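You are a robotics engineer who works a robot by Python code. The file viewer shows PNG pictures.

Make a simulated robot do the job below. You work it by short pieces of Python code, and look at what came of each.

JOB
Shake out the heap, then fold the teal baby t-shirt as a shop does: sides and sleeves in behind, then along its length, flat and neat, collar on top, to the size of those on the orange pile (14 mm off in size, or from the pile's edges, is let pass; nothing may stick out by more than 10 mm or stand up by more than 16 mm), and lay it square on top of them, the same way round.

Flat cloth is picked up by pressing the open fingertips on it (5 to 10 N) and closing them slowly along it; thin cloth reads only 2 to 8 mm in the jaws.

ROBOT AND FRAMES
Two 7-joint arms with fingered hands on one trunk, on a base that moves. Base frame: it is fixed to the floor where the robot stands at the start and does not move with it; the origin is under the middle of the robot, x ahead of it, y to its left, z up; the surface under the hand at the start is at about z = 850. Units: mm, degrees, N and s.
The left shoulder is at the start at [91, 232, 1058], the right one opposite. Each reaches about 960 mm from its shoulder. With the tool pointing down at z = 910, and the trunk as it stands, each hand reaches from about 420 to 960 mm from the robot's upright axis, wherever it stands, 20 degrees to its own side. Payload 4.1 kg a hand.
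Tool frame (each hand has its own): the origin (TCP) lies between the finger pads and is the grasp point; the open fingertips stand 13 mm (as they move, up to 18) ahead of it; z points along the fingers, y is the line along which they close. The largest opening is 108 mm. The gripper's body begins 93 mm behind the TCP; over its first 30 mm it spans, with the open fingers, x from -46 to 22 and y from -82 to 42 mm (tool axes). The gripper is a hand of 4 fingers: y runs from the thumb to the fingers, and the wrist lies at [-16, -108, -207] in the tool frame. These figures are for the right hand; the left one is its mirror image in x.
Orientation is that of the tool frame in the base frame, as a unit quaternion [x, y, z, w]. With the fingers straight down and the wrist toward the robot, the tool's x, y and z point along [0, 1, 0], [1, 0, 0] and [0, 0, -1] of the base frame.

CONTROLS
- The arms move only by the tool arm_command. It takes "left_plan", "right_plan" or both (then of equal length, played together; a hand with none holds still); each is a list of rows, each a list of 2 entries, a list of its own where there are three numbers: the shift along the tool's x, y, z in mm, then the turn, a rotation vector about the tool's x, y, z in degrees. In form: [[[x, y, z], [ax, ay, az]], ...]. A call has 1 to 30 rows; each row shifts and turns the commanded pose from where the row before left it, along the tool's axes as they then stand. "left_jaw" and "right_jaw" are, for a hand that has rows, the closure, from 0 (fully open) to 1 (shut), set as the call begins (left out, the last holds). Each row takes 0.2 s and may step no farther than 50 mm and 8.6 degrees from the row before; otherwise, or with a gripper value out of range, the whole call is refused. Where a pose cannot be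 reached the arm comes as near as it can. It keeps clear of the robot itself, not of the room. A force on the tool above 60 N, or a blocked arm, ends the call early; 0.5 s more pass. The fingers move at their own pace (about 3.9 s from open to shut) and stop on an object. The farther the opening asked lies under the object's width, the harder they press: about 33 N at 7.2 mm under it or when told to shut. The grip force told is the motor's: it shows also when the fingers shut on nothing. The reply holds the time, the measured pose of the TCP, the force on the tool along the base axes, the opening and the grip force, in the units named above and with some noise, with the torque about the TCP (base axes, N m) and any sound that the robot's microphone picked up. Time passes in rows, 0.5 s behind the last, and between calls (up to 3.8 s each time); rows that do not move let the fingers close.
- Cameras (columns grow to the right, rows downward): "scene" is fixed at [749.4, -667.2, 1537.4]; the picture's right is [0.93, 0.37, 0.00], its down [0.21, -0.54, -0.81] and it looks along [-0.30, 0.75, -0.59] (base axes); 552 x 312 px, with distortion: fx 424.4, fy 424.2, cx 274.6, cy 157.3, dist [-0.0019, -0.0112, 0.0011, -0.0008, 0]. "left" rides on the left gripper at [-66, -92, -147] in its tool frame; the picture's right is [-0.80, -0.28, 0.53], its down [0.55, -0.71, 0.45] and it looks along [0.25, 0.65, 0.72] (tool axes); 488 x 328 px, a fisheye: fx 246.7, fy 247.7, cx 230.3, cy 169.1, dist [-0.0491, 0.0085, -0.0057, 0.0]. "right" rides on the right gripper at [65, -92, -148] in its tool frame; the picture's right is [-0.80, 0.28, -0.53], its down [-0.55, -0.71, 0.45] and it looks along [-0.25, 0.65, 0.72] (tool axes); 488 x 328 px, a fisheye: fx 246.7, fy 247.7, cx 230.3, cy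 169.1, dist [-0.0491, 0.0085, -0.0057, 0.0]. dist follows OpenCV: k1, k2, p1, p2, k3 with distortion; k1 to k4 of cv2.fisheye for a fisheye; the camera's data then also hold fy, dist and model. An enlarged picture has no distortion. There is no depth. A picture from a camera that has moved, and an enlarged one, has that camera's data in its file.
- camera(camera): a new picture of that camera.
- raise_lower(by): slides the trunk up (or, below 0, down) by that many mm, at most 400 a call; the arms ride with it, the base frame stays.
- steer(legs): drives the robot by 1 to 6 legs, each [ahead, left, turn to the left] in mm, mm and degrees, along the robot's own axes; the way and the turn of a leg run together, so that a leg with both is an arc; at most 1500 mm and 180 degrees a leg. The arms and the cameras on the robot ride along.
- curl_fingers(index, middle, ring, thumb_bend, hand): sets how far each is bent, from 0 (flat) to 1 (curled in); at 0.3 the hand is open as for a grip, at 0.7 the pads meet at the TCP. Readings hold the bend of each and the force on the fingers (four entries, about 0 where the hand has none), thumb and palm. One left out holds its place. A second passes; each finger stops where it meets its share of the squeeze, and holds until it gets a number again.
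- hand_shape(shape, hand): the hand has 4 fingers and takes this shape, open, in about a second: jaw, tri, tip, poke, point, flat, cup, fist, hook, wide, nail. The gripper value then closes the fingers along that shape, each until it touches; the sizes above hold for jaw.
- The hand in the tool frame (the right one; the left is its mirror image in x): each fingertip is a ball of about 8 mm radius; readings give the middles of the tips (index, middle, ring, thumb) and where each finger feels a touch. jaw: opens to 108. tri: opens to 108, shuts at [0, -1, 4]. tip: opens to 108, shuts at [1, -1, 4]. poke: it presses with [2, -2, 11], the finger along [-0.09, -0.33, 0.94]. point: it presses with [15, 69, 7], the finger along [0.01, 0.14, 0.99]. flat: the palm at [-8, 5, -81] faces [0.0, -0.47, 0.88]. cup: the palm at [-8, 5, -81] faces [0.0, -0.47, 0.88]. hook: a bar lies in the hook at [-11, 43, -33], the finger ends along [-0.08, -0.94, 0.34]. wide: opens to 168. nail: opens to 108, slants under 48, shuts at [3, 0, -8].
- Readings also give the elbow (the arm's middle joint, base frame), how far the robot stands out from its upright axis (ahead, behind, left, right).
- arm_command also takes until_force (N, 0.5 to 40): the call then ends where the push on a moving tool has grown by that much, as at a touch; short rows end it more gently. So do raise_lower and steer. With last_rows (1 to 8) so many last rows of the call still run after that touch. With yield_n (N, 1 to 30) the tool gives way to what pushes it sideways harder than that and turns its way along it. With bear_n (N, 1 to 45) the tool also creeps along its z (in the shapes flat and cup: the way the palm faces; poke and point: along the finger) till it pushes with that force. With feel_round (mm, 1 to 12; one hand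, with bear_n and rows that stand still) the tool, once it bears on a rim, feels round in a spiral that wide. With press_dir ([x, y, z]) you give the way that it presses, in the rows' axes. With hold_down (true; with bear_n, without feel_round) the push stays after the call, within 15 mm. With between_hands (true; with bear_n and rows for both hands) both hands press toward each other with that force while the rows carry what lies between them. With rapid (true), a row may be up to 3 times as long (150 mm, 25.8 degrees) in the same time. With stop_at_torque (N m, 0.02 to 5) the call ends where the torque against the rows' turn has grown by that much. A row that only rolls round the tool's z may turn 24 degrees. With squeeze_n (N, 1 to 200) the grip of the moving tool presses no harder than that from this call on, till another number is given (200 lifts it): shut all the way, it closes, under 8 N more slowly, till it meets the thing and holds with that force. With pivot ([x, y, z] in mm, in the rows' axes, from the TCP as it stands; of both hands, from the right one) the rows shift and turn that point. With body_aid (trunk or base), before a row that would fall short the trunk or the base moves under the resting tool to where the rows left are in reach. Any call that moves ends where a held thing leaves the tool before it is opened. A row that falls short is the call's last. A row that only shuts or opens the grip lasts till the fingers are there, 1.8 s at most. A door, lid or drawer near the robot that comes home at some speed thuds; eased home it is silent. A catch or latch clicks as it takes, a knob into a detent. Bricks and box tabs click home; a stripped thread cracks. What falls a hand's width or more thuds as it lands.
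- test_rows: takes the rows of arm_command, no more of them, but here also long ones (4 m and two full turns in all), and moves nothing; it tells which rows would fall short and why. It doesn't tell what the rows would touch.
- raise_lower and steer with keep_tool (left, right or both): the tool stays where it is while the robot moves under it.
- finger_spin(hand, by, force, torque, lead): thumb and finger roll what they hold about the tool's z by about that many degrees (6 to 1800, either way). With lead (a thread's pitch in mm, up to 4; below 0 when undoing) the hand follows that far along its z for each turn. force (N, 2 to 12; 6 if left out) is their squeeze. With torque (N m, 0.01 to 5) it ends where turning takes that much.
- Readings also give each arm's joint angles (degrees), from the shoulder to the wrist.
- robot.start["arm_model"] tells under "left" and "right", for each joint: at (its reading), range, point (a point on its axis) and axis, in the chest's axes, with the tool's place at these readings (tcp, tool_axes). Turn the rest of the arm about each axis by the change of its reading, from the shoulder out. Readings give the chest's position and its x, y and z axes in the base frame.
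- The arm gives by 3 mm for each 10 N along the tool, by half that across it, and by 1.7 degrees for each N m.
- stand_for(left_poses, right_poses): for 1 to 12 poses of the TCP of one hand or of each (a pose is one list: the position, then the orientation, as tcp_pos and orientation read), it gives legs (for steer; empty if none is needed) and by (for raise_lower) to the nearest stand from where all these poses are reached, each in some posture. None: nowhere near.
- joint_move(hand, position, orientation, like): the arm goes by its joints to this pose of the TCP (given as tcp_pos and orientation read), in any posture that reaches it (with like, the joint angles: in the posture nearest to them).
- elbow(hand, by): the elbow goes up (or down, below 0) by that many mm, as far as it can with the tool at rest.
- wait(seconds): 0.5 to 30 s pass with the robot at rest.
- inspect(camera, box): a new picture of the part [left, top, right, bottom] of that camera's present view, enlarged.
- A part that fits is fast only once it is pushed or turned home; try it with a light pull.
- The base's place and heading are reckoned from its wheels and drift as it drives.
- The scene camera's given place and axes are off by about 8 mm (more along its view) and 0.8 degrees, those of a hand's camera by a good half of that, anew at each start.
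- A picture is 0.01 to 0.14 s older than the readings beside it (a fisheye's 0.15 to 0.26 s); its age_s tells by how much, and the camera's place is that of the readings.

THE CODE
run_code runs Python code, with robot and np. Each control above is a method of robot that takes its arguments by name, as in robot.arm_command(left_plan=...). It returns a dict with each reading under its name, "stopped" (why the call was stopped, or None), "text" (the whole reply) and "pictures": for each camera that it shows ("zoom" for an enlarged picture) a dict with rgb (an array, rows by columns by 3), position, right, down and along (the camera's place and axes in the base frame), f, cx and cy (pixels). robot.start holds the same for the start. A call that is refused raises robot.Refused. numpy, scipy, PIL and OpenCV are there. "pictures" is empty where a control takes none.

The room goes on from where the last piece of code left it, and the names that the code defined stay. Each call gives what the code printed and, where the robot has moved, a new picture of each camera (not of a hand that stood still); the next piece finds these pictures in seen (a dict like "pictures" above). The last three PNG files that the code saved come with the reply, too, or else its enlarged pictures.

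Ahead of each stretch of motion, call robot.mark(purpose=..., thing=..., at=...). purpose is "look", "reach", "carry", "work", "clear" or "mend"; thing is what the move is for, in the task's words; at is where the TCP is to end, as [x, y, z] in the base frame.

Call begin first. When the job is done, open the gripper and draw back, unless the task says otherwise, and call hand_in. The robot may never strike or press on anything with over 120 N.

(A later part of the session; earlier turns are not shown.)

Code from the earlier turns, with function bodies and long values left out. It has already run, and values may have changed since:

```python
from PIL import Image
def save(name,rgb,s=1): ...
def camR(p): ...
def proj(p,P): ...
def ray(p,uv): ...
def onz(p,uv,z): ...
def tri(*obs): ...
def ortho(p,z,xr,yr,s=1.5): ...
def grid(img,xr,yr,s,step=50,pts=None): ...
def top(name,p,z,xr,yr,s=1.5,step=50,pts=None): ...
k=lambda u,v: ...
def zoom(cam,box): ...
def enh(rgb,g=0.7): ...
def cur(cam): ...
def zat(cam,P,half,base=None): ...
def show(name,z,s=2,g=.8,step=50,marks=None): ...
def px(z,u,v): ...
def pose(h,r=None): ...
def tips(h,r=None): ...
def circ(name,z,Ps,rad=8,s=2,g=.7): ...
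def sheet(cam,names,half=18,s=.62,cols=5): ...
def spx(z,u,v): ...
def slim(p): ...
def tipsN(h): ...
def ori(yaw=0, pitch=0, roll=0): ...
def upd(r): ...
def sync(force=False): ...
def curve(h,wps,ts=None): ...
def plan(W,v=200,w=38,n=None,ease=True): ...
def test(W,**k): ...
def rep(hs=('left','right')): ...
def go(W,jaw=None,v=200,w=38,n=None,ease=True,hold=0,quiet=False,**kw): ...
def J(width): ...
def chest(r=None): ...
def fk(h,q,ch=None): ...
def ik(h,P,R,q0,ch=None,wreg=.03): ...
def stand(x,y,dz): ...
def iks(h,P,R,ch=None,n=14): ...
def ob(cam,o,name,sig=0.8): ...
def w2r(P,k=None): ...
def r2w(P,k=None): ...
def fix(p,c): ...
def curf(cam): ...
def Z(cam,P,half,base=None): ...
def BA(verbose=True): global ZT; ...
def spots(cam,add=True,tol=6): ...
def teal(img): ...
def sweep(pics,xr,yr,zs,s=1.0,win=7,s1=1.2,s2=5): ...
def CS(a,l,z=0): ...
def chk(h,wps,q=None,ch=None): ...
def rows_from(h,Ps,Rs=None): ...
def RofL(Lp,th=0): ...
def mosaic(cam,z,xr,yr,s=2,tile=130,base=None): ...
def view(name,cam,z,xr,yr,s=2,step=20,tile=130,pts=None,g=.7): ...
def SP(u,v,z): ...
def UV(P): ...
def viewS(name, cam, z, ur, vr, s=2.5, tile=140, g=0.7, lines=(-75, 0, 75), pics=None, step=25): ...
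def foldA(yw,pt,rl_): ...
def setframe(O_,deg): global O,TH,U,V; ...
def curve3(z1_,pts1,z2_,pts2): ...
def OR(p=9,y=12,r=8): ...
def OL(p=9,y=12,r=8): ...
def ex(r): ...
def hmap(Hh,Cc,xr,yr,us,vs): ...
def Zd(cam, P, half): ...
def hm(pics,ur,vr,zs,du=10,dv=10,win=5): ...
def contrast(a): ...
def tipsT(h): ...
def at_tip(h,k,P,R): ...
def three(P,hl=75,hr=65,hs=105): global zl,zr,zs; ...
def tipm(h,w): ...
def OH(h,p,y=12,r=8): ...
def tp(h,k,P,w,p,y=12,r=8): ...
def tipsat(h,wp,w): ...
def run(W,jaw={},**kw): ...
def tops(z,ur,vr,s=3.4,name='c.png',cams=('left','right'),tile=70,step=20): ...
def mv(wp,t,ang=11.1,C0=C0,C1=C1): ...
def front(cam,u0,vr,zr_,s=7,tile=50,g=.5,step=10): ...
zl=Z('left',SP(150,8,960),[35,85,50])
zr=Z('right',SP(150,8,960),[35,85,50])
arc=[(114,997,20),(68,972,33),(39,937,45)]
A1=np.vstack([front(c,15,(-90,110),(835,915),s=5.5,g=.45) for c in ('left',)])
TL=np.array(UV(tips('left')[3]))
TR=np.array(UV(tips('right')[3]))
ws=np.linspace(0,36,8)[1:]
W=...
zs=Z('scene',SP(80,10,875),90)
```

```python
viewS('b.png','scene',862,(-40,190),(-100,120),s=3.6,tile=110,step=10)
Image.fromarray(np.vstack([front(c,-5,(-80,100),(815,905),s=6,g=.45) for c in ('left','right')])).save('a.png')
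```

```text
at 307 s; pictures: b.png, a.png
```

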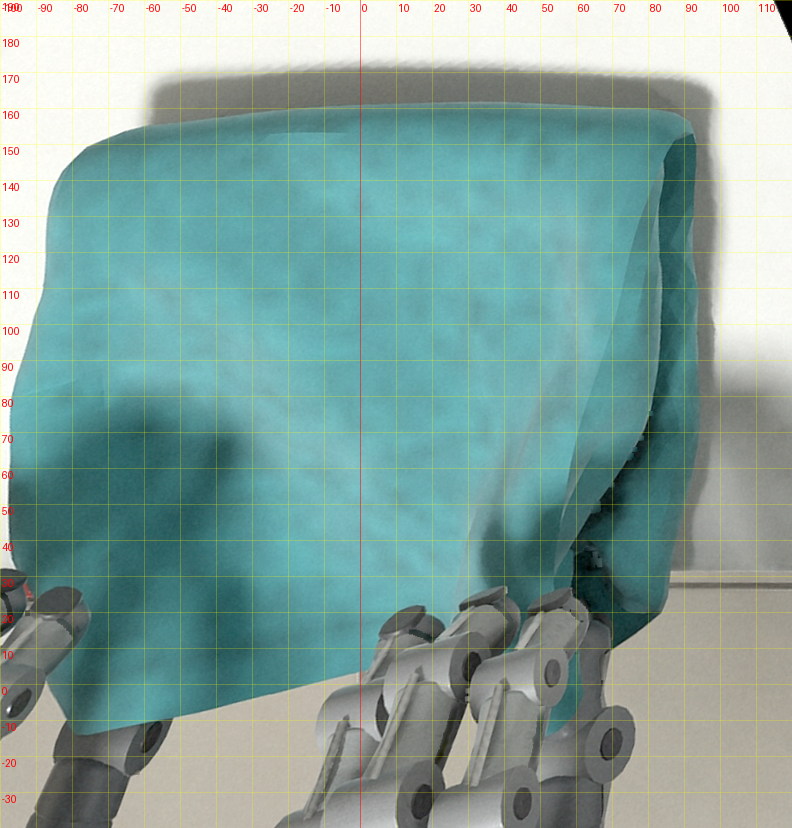

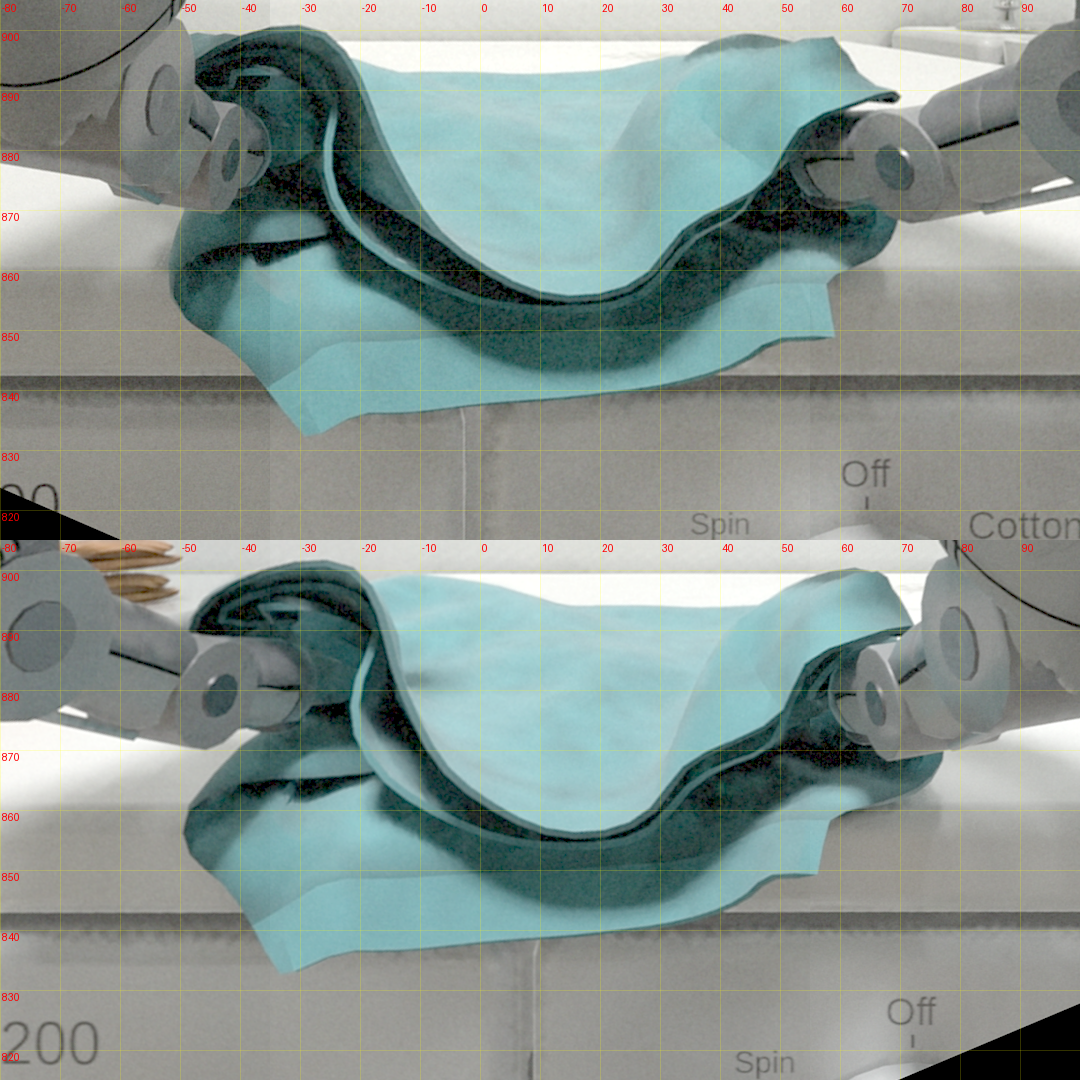

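```python
sync(True)
W={'left':[tp('left',3,SP(8,-51,873),37,54,12,5),tp('left',3,SP(-10,-55,870),37,50,12,5),tp('left',3,SP(-30,-52,864),37,46,12,5)],
   'right':[tp('right',3,SP(6,77,874),37,54,12,5),tp('right',3,SP(-10,82,872),37,50,12,5),tp('right',3,SP(-30,78,866),37,46,12,5)]}
robot.mark(purpose='clear',thing='teal baby t-shirt',at=W['right'][-1][0].tolist())
r=go(W,v=50)
Image.fromarray(np.vstack([front(c,-3,(-85,110),(815,905),s=6,g=.45) for c in ('left','right')])).save('a.png')
viewS('b.png','scene',866,(-40,190),(-100,120),s=3.6,tile=110,step=10)
for c in ('left','right'): print(c,UV(curf(c)['position']))
```

```text
t 308.5 err {'left': 0.5, 'right': 0.8}
left [352.8 -86.4 885.2] F [0.4, 1.6, -3.2] w 37.5 g 0.1 ff [0.0, 0.1, 0.0, 0.0, 0.1, 0.0] elb [168.0, 323.0, 996.0] q [44, 48, -96, 129, -48, -82, 109]
right [ 345.  -208.7  887.5] F [-2.9, -2.7, -1.6] w 36.0 g 0.0 ff [0.0, 0.0, 0.0, 0.0, 0.0, 0.0] elb [145.0, -596.0, 938.0] q [35, 41, -88, 129, -49, -88, 99]
["left joints allow a turn about the tool's z of: [200.0, -60.0]", "right joints allow a turn about the tool's z of: [50.0, -150.0]"]
left (-194.8, -26.5, 927.4)
right (-190.7, 47.9, 930.3)
at 309 s; pictures: scene, right, left, a.png, b.png
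```

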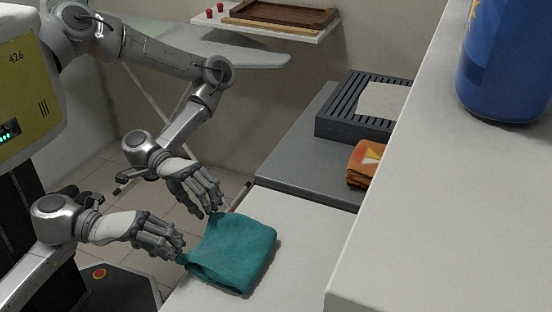

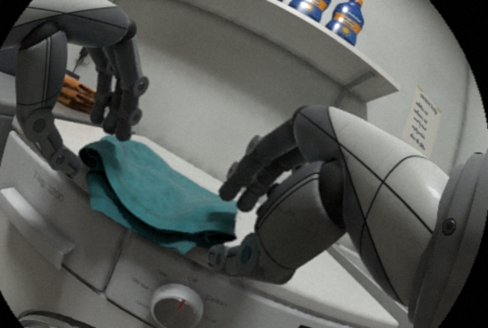

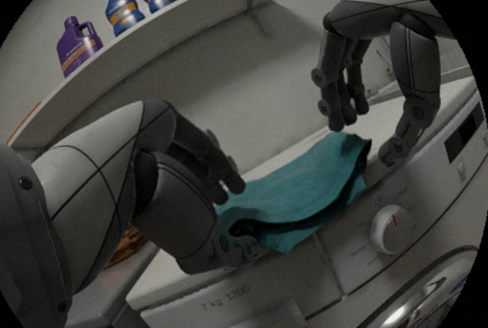

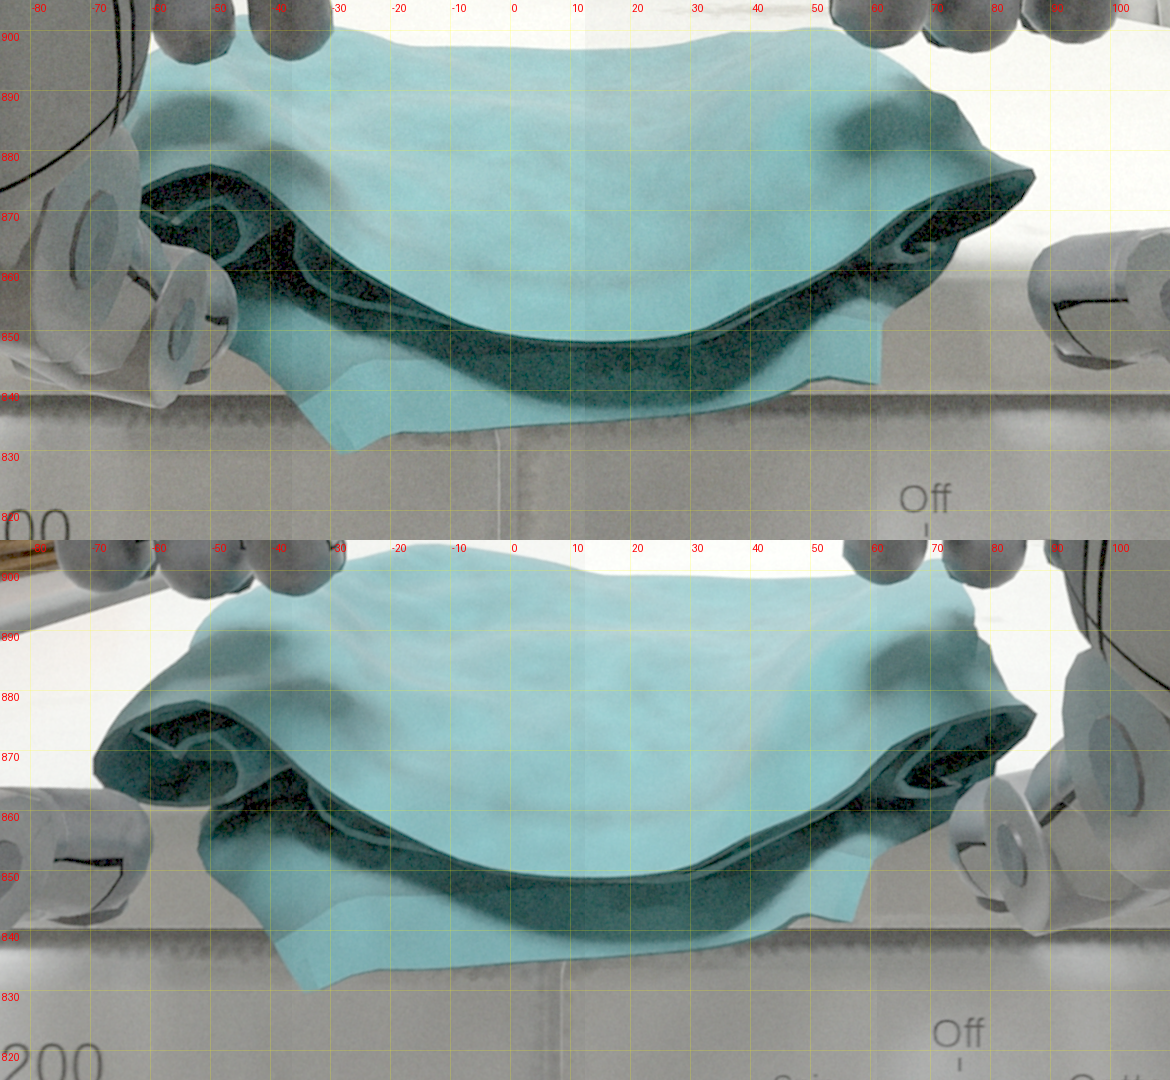

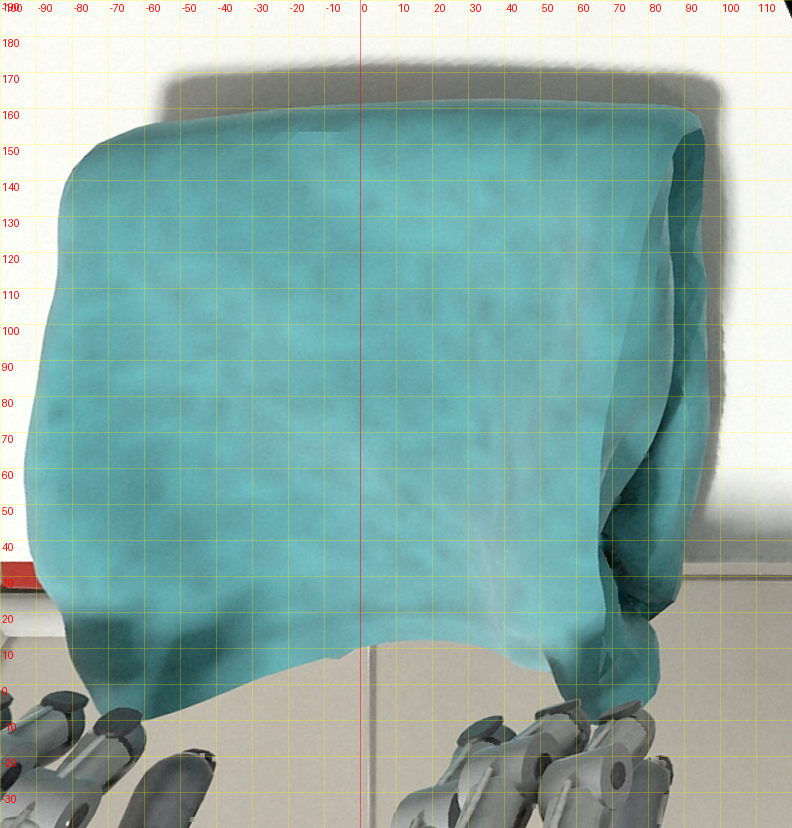

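```python
sync(True)
wo=58
W={'left':[tp('left',3,SP(-36,-48,838),46,60,12,5),tp('left',3,SP(-24,-46,824),wo,72,12,5),tp('left',3,SP(-2,-46,824),wo,78,12,5),tp('left',3,SP(12,-46,829),wo,78,12,5)],
   'right':[tp('right',3,SP(-34,73,844),46,60,12,5),tp('right',3,SP(-22,70,831),wo,72,12,5),tp('right',3,SP(-2,69,831),wo,78,12,5),tp('right',3,SP(13,69,834),wo,78,12,5)]}
for h in W:
    for wp in W[h][1:]: print(h,tipsat(h,wp,wo))
test(W)
robot.mark(purpose='reach',thing='teal baby t-shirt',at=W['right'][-1][0].tolist())
r=go(W,jaw={'left':J(wo),'right':J(wo)},v=45,w=20)
for h in ('left','right'): print(h,[UV(t) for t in tips(h)])
Image.fromarray(np.vstack([front(c,5,(-85,110),(810,900),s=6,g=.45) for c in ('left','right')])).save('a.png')
```

```text
left [(-1.4, -34.7, 895.0), (2.2, -52.8, 893.5), (2.5, -71.5, 893.0), (-24.0, -46.0, 824.0)]
left [(13.4, -36.4, 897.2), (16.9, -54.5, 895.6), (17.2, -73.2, 894.8), (-2.0, -46.0, 824.0)]
left [(27.4, -36.4, 902.2), (30.9, -54.5, 900.6), (31.2, -73.2, 899.8), (12.0, -46.0, 829.0)]
right [(0.6, 58.7, 902.0), (4.2, 76.8, 900.5), (4.5, 95.5, 900.0), (-22.0, 70.0, 831.0)]
right [(13.4, 59.4, 904.2), (16.9, 77.5, 902.6), (17.2, 96.2, 901.8), (-2.0, 69.0, 831.0)]
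right [(28.4, 59.4, 907.2), (31.9, 77.5, 905.6), (32.2, 96.2, 904.8), (13.0, 69.0, 834.0)]
6 rows: every row is in reach
left fingertips at the last pose, as now bent (base frame): [[391.0, -99.0, 892.0], [395.0, -83.0, 891.0], [396.0, -65.0, 890.0], [381.0, -91.0, 841.0]]
right fingertips at the last pose, as now bent (base frame): [[386.0, -195.0, 897.0], [388.0, -214.0, 895.0], [387.0, -231.0, 894.0], [375.0, -203.0, 845.0]]
t 311.3 err {'left': 1.4, 'right': 1.0}
left [382.7 -91.2 867.3] F [-1.7, 4.2, -5.8] w 57.3 g 0.1 ff [0.0, 0.0, 0.0, 0.1, 0.6, 0.0] elb [162.0, 280.0, 945.0] q [40, 39, -97, 100, -81, -90, 130]
right [ 377.7 -202.6  871.8] F [-4.2, -3.1, -3.7] w 56.1 g 0.0 ff [0.0, 0.0, 0.0, 0.0, 0.0, 0.1] elb [145.0, -562.0, 912.0] q [34, 35, -91, 100, -81, -92, 122]
["left joints allow a turn about the tool's z of: [270.0, -60.0]", "right joints allow a turn about the tool's z of: [50.0, -210.0]"]
left [(26.4, -37.2, 902.7), (30.2, -54.3, 901.6), (29.9, -72.1, 901.0), (12.0, -46.8, 829.2)]
right [(27.9, 59.0, 906.7), (31.7, 77.4, 906.7), (32.0, 94.5, 905.6), (13.7, 68.1, 835.0)]
at 311 s; pictures: scene, right, left, a.png
```

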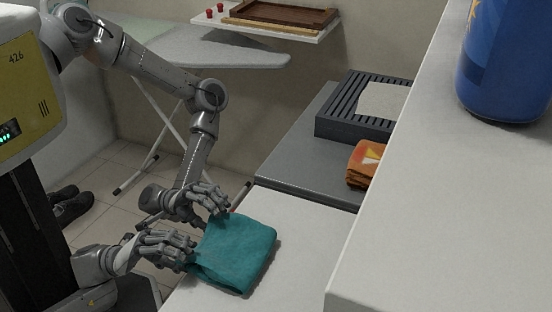

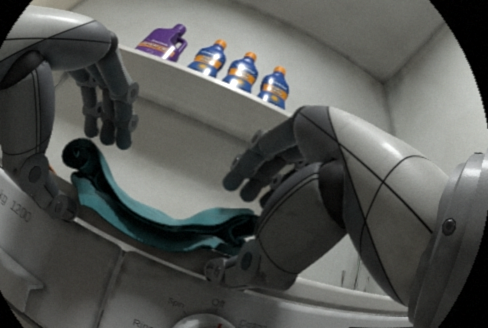

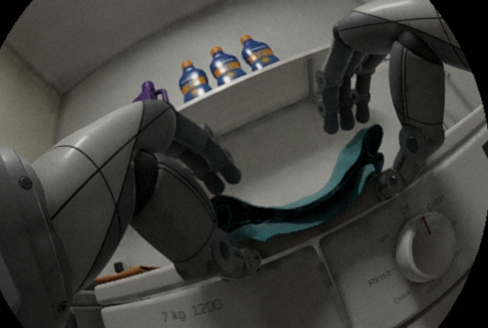

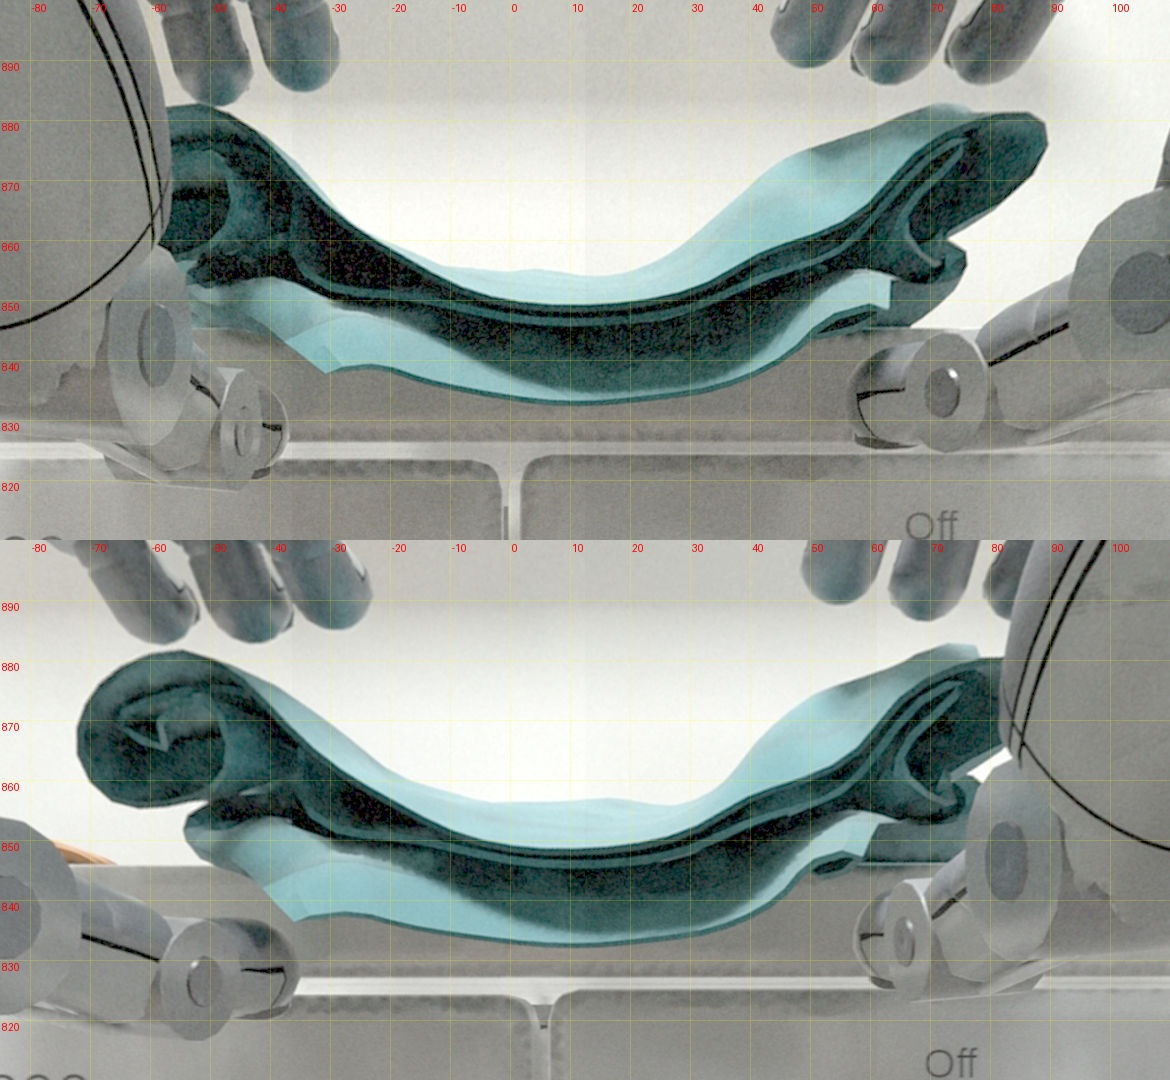

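```python
sync(True)
L1=tp('left',1,SP(23,-61,899),57,78,12,5); R1=tp('right',1,SP(26,78,905),56,78,12,5)
robot.mark(purpose='reach',thing='teal baby t-shirt',at=R1[0].tolist())
r=go({'left':[L1],'right':[R1]},n=2,quiet=True)
wsL=[52,47,44,44,44,44]; vs=[-61,-61,-61,-58,-55,-52]
W={'left':[tp('left',1,SP(23,v_,899-(57-w_)*1.05),w_,78,12,5) for w_,v_ in zip(wsL,vs)],
   'right':[tp('right',1,SP(25,78,905-(56-w_)*.6),w_,78,12,5) for w_ in [52,47,44,44,44,44]]}
print(tipsat('left',W['left'][-1],44),tipsat('right',W['right'][-1],44))
r=run(W,{'left':J(44),'right':J(44)})
for h in ('left','right'): print(h,[UV(t) for t in tips(h)])
Image.fromarray(np.vstack([front(c,5,(-85,110),(810,900),s=6,g=.45) for c in ('left','right')])).save('a.png')
```

```text
["left joints allow a turn about the tool's z of: [270.0, -70.0]", "right joints allow a turn about the tool's z of: [60.0, -220.0]"]
[(19.5, -33.9, 886.9), (23.0, -52.0, 885.4), (23.3, -70.7, 884.5), (7.1, -43.1, 827.4)] [(21.5, 59.9, 899.4), (25.0, 78.0, 897.8), (25.3, 96.7, 897.0), (9.1, 69.1, 839.9)]
left [378.1 -92.7 857.4] F [-0.3, 4.7, -4.6] w 44.7 g 0.0 ff [0.1, 0.0, 0.0, 0.0, 0.0, 0.0] elb [160.0, 275.0, 940.0] q [39, 38, -98, 98, -81, -91, 130]
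right [ 372.4 -204.5  870.2] F [-4.6, -3.9, -3.6] w 42.9 g 0.1 ff [0.1, 0.0, 0.1, 0.0, 0.0, 0.1] elb [142.0, -564.0, 911.0] q [34, 35, -91, 100, -82, -92, 121]
[]
left [(20.5, -35.5, 886.7), (22.7, -51.9, 884.2), (24.3, -70.4, 883.8), (7.6, -43.1, 827.1)]
right [(21.0, 59.8, 898.6), (24.9, 77.9, 896.7), (24.7, 96.1, 897.8), (8.4, 69.7, 839.9)]
at 314 s; pictures: scene, right, left, a.png
```

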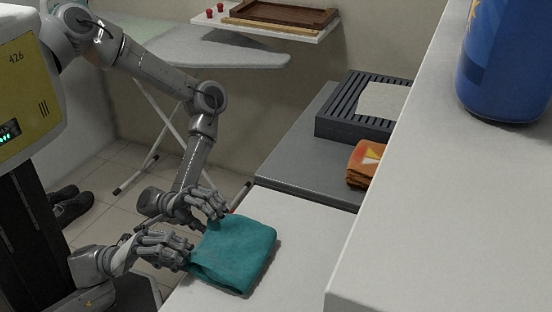

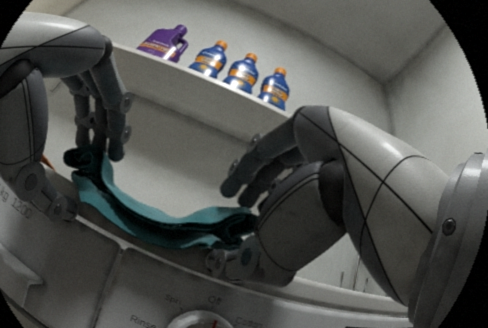

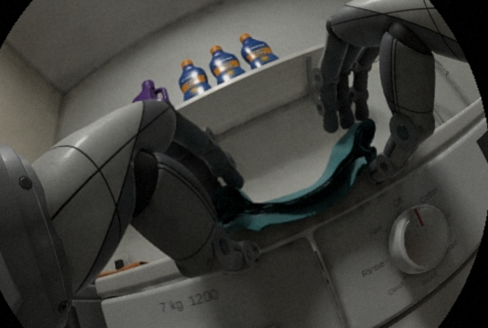

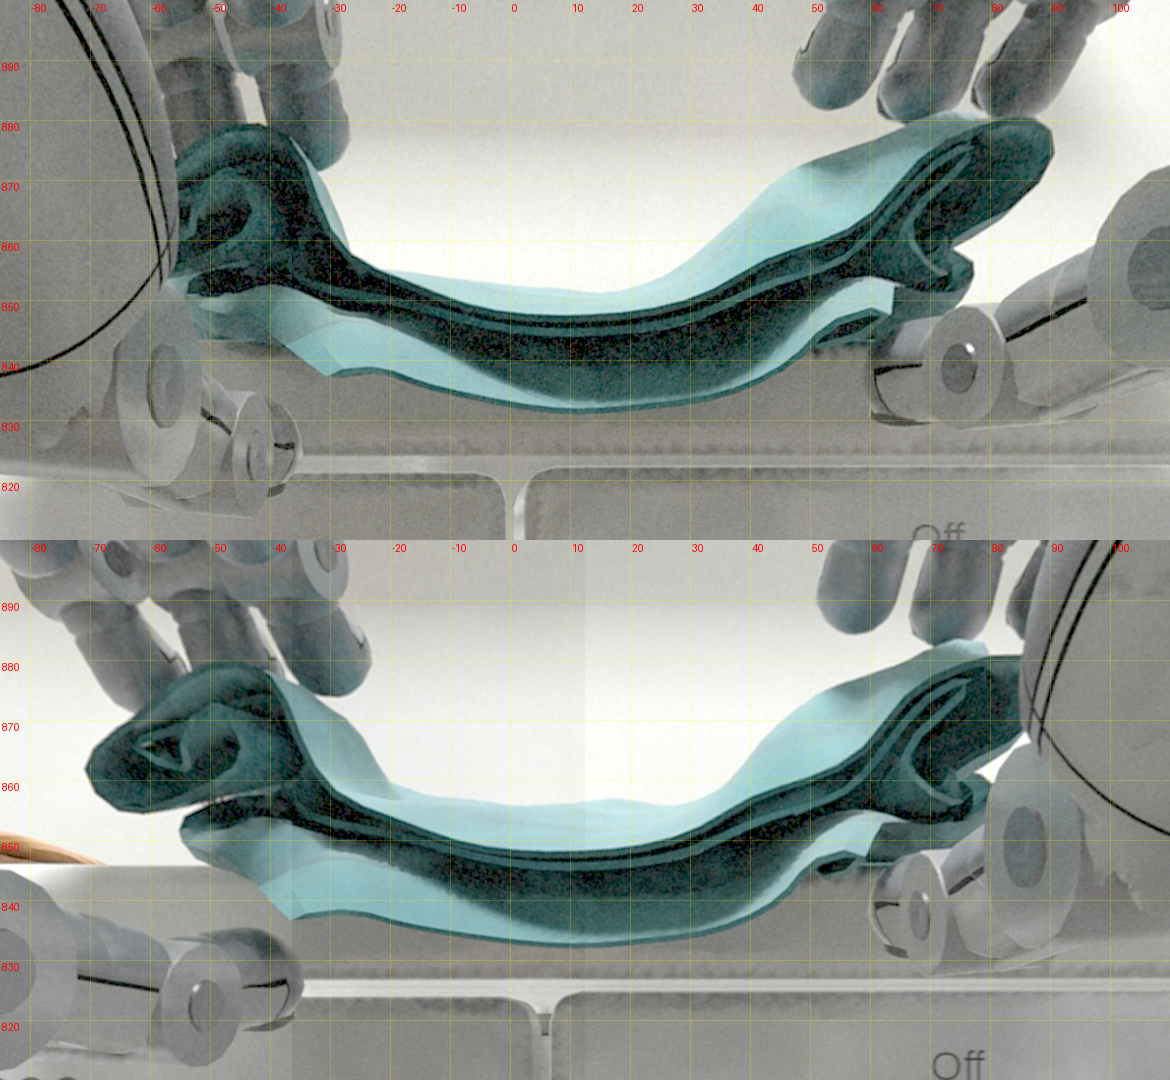

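```python
sync(True)
ws=np.linspace(44,0,9)[1:]
W={'left':[tp('left',1,SP(np.interp(w_,[0,15,44],[24,22.5,22.5]),np.interp(w_,[0,44],[-51.5,-52]),np.interp(w_,[0,44],[885,885])),w_,78,12,5) for w_ in ws],
   'right':[tp('right',1,SP(np.interp(w_,[0,20,44],[27,25,25]),78.5,np.interp(w_,[0,44],[884,897])),w_,78,12,5) for w_ in ws]}
print([tipsat('left',W['left'][i],w_)[3] for i,w_ in enumerate(ws)]); print([tipsat('right',W['right'][i],w_)[3] for i,w_ in enumerate(ws)])
robot.mark(purpose='reach',thing='teal baby t-shirt',at=W['right'][-1][0].tolist())
r=run(W,{'left':1,'right':1})
for h in ('left','right'): print(h,[UV(t) for t in tips(h)],UV(pose(h)[0]))
Image.fromarray(np.vstack([front(c,5,(-85,110),(825,915),s=6,g=.45) for c in ('left','right')])).save('a.png')
zs=Z('scene',SP(70,10,875),90); show('b.png',zs,2)
```

```text
[(7.8, -42.8, 832.5), (9.0, -42.5, 837.9), (10.2, -42.2, 843.2), (11.3, -41.8, 848.6), (12.5, -41.5, 854.0), (14.1, -41.2, 859.4), (15.8, -40.9, 864.8), (17.5, -40.6, 870.2)]
[(10.3, 69.4, 842.8), (11.5, 69.1, 846.6), (12.7, 68.8, 850.4), (13.8, 68.6, 854.1), (15.3, 68.3, 857.9), (17.1, 68.1, 861.7), (18.8, 67.8, 865.4), (20.5, 67.6, 869.2)]
left [383.6 -93.9 878.5] F [-1.4, 4.1, -7.3] w 0.0 g 33.2 ff [0.0, 0.0, 0.1, 0.0, 0.1, 0.1] elb [166.0, 280.0, 948.0] q [40, 39, -96, 102, -80, -90, 128]
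right [ 380.7 -205.8  877.4] F [-3.6, -3.3, -2.5] w 0.0 g 14.7 ff [0.1, 0.0, 0.1, 0.0, 0.0, 0.0] elb [149.0, -566.0, 917.0] q [35, 36, -91, 101, -80, -92, 121]
[]
left [(19.4, -32.9, 880.6), (24.5, -49.5, 880.1), (22.8, -68.5, 876.5), (18.6, -40.5, 867.5)] (17.1, -42.2, 878.5)
right [(23.1, 60.2, 877.2), (28.0, 77.3, 878.0), (27.7, 96.3, 875.4), (23.3, 68.1, 861.2)] (20.9, 69.7, 877.4)
at 318 s; pictures: scene, right, left, a.png, b.png
```

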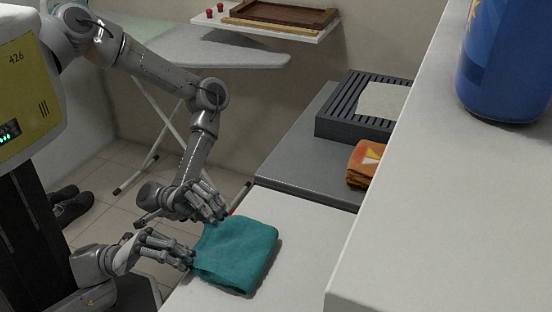

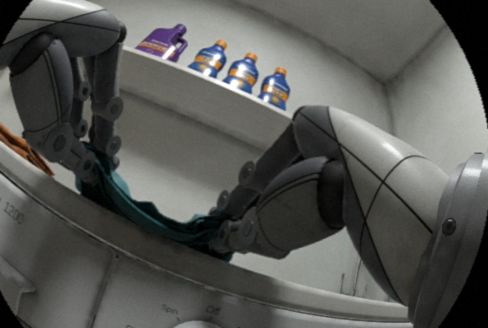

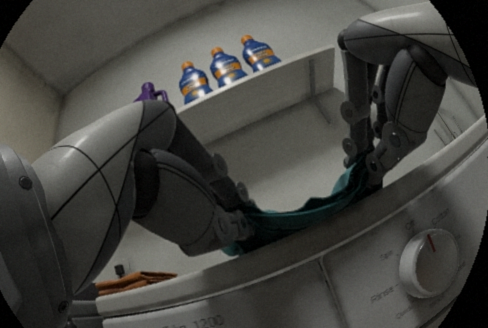

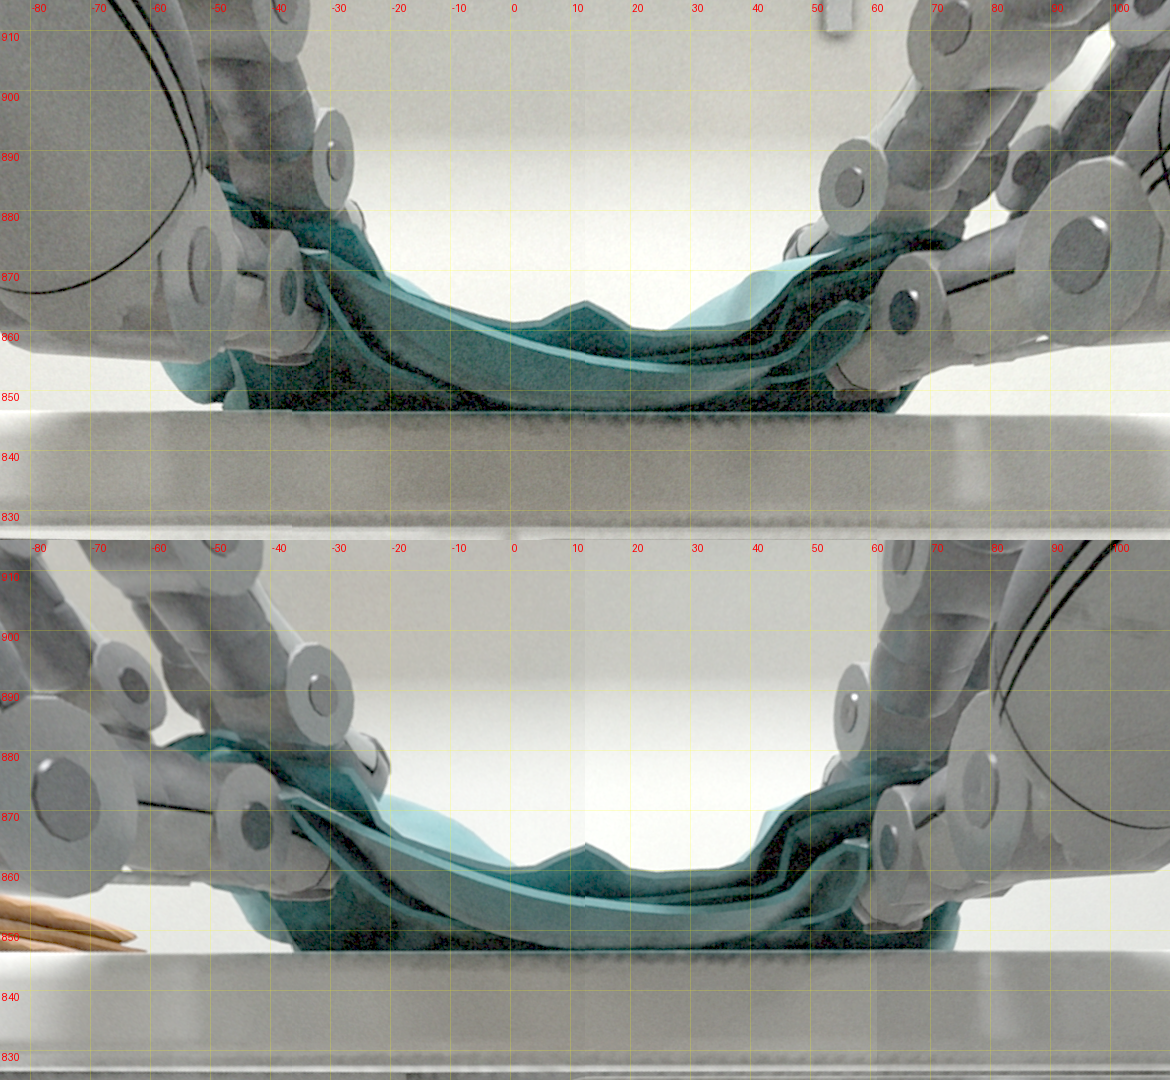

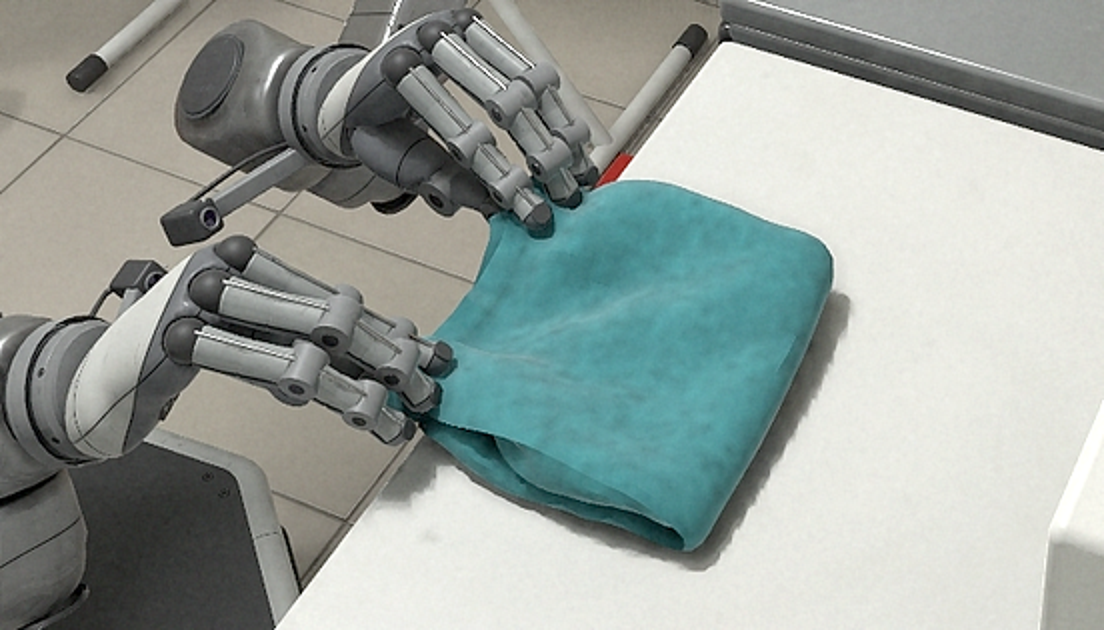

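```python
sync(True)
arc=[(22,905,68),(42,948,48),(78,990,28)]
W={'left':[(SP(u-2,-43,z),OL(p,12,6)) for u,z,p in arc],'right':[(SP(u+1,70,z),OR(p,12,6)) for u,z,p in arc]}
robot.mark(purpose='carry',thing='teal baby t-shirt',at=SP(105,70,1090).tolist())
r=go(W,v=80,w=28)
zl=Z('left',SP(95,12,935),[35,85,70]); zr=Z('right',SP(95,12,935),[35,85,70]); zs=Z('scene',SP(100,10,925),100)
Image.fromarray(np.hstack([show(None,zl,1.5,g=.55),show(None,zr,1.5,g=.55)])).save('a.png'); show('b.png',zs,2)
```

```text
t 321.3 err {'left': 1.1, 'right': 1.6}
left [441.3 -96.4 989.9] F [0.6, 1.0, -3.4] w 0.0 g 32.6 ff [0.1, 0.1, 0.1, 0.1, 0.0, 0.1] elb [234.0, 321.0, 1130.0] q [66, 54, -84, 135, 2, -74, 100]
right [ 437.2 -210.   989.9] F [-1.0, -1.6, -0.9] w 0.0 g 14.7 ff [0.0, 0.0, 0.0, 0.0, 0.2, 0.0] elb [227.0, -596.9, 1044.0] q [54, 46, -70, 136, 0, -88, 90]
["left joints allow a turn about the tool's z of: [260.0, -70.0]", "right joints allow a turn about the tool's z of: [30.0, -250.0]"]
at 321 s; pictures: scene, right, left, a.png, b.png
```

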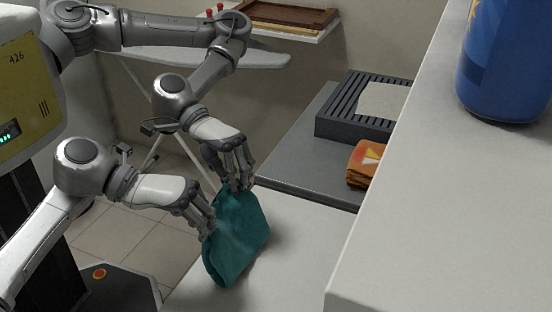

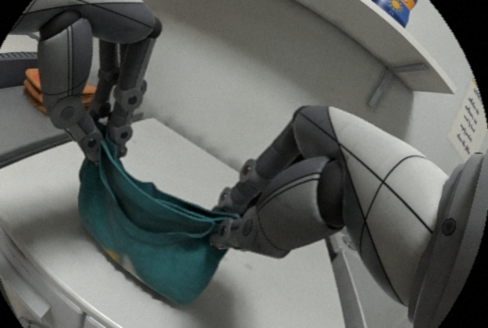

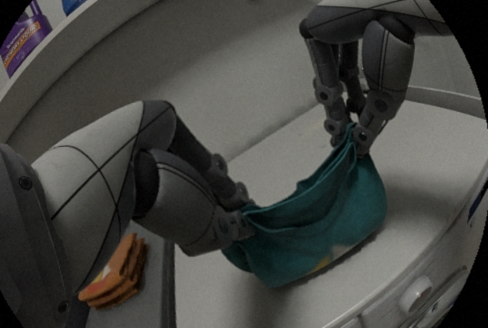

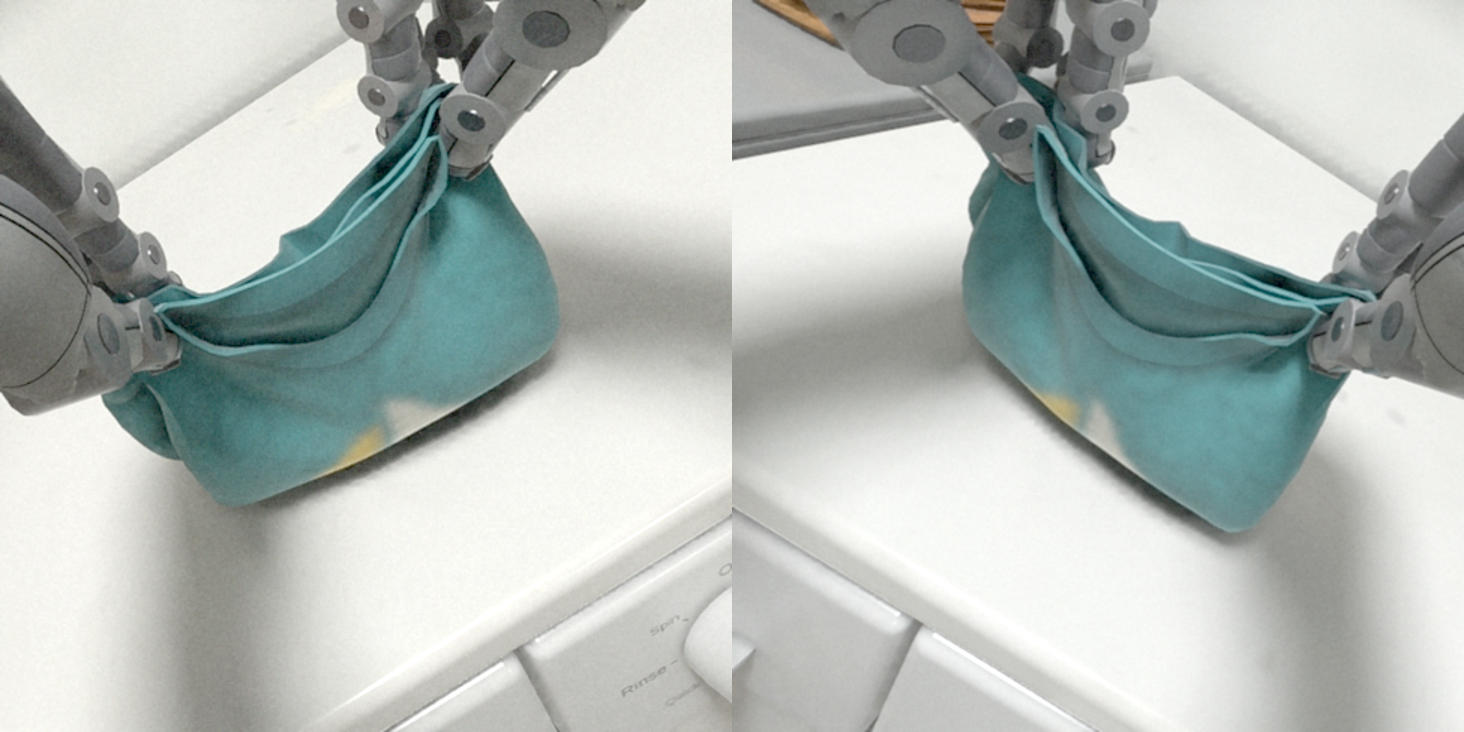

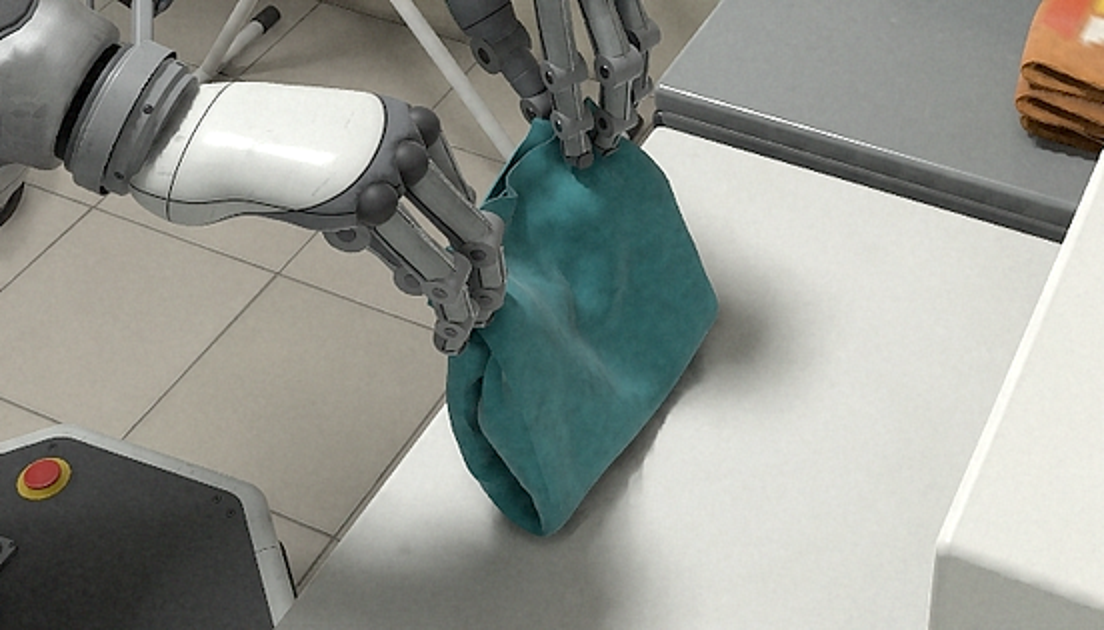

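```python
arc=[(96,1025,14,0),(104,1065,6,-25),(106,1085,2,-70)]
W={'left':[(SP(u-1,-43+dv,z),OL(p,12,7)) for u,z,p,dv in arc],'right':[(SP(u+1,70+dv,z),OR(p,12,7)) for u,z,p,dv in arc]}
test(W)
r=go(W,v=80,w=25)
zs=Z('scene',SP(105,-57,1010),110); show('b.png',zs,2)
def floor(cam,name):
    p=curf(cam); xr=(-350,450); yr=(-450,650); o=ortho(p,10,xr,yr,.8); return grid(enh(o,.6),xr,yr,.8,100,None)
Image.fromarray(np.vstack([np.array(floor(c,None)) for c in ('left','right')])).save('a.png')
```

```text
6 rows: every row is in reach
left fingertips at the last pose, as now bent (base frame): [[474.0, -38.0, 1082.0], [481.0, -23.0, 1079.0], [482.0, -3.0, 1082.0], [463.0, -26.0, 1081.0]]
right fingertips at the last pose, as now bent (base frame): [[470.0, -131.0, 1082.0], [473.0, -148.0, 1079.0], [473.0, -168.0, 1082.0], [457.0, -143.0, 1080.0]]
t 326.8 err {'left': 0.8, 'right': 2.6}
left [ 474.9  -28.  1084.6] F [-0.1, -0.6, -1.1] w 0.0 g 33.2 ff [0.1, 0.0, 0.0, 0.0, 0.0, 0.1] elb [207.0, 345.0, 1279.0] q [88, 67, -76, 126, 65, -62, 74]
right [ 468.4 -141.9 1085.8] F [-1.2, -0.9, -0.2] w 0.0 g 14.5 ff [0.0, 0.0, 0.0, 0.1, 0.0, 0.1] elb [302.0, -518.0, 1168.0] q [77, 39, -56, 121, 53, -93, 84]
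["left joints allow a turn about the tool's z of: [220.0, -50.0]", "right joints allow a turn about the tool's z of: [60.0, -230.0]"]
at 327 s; pictures: scene, right, left, b.png, a.png
```

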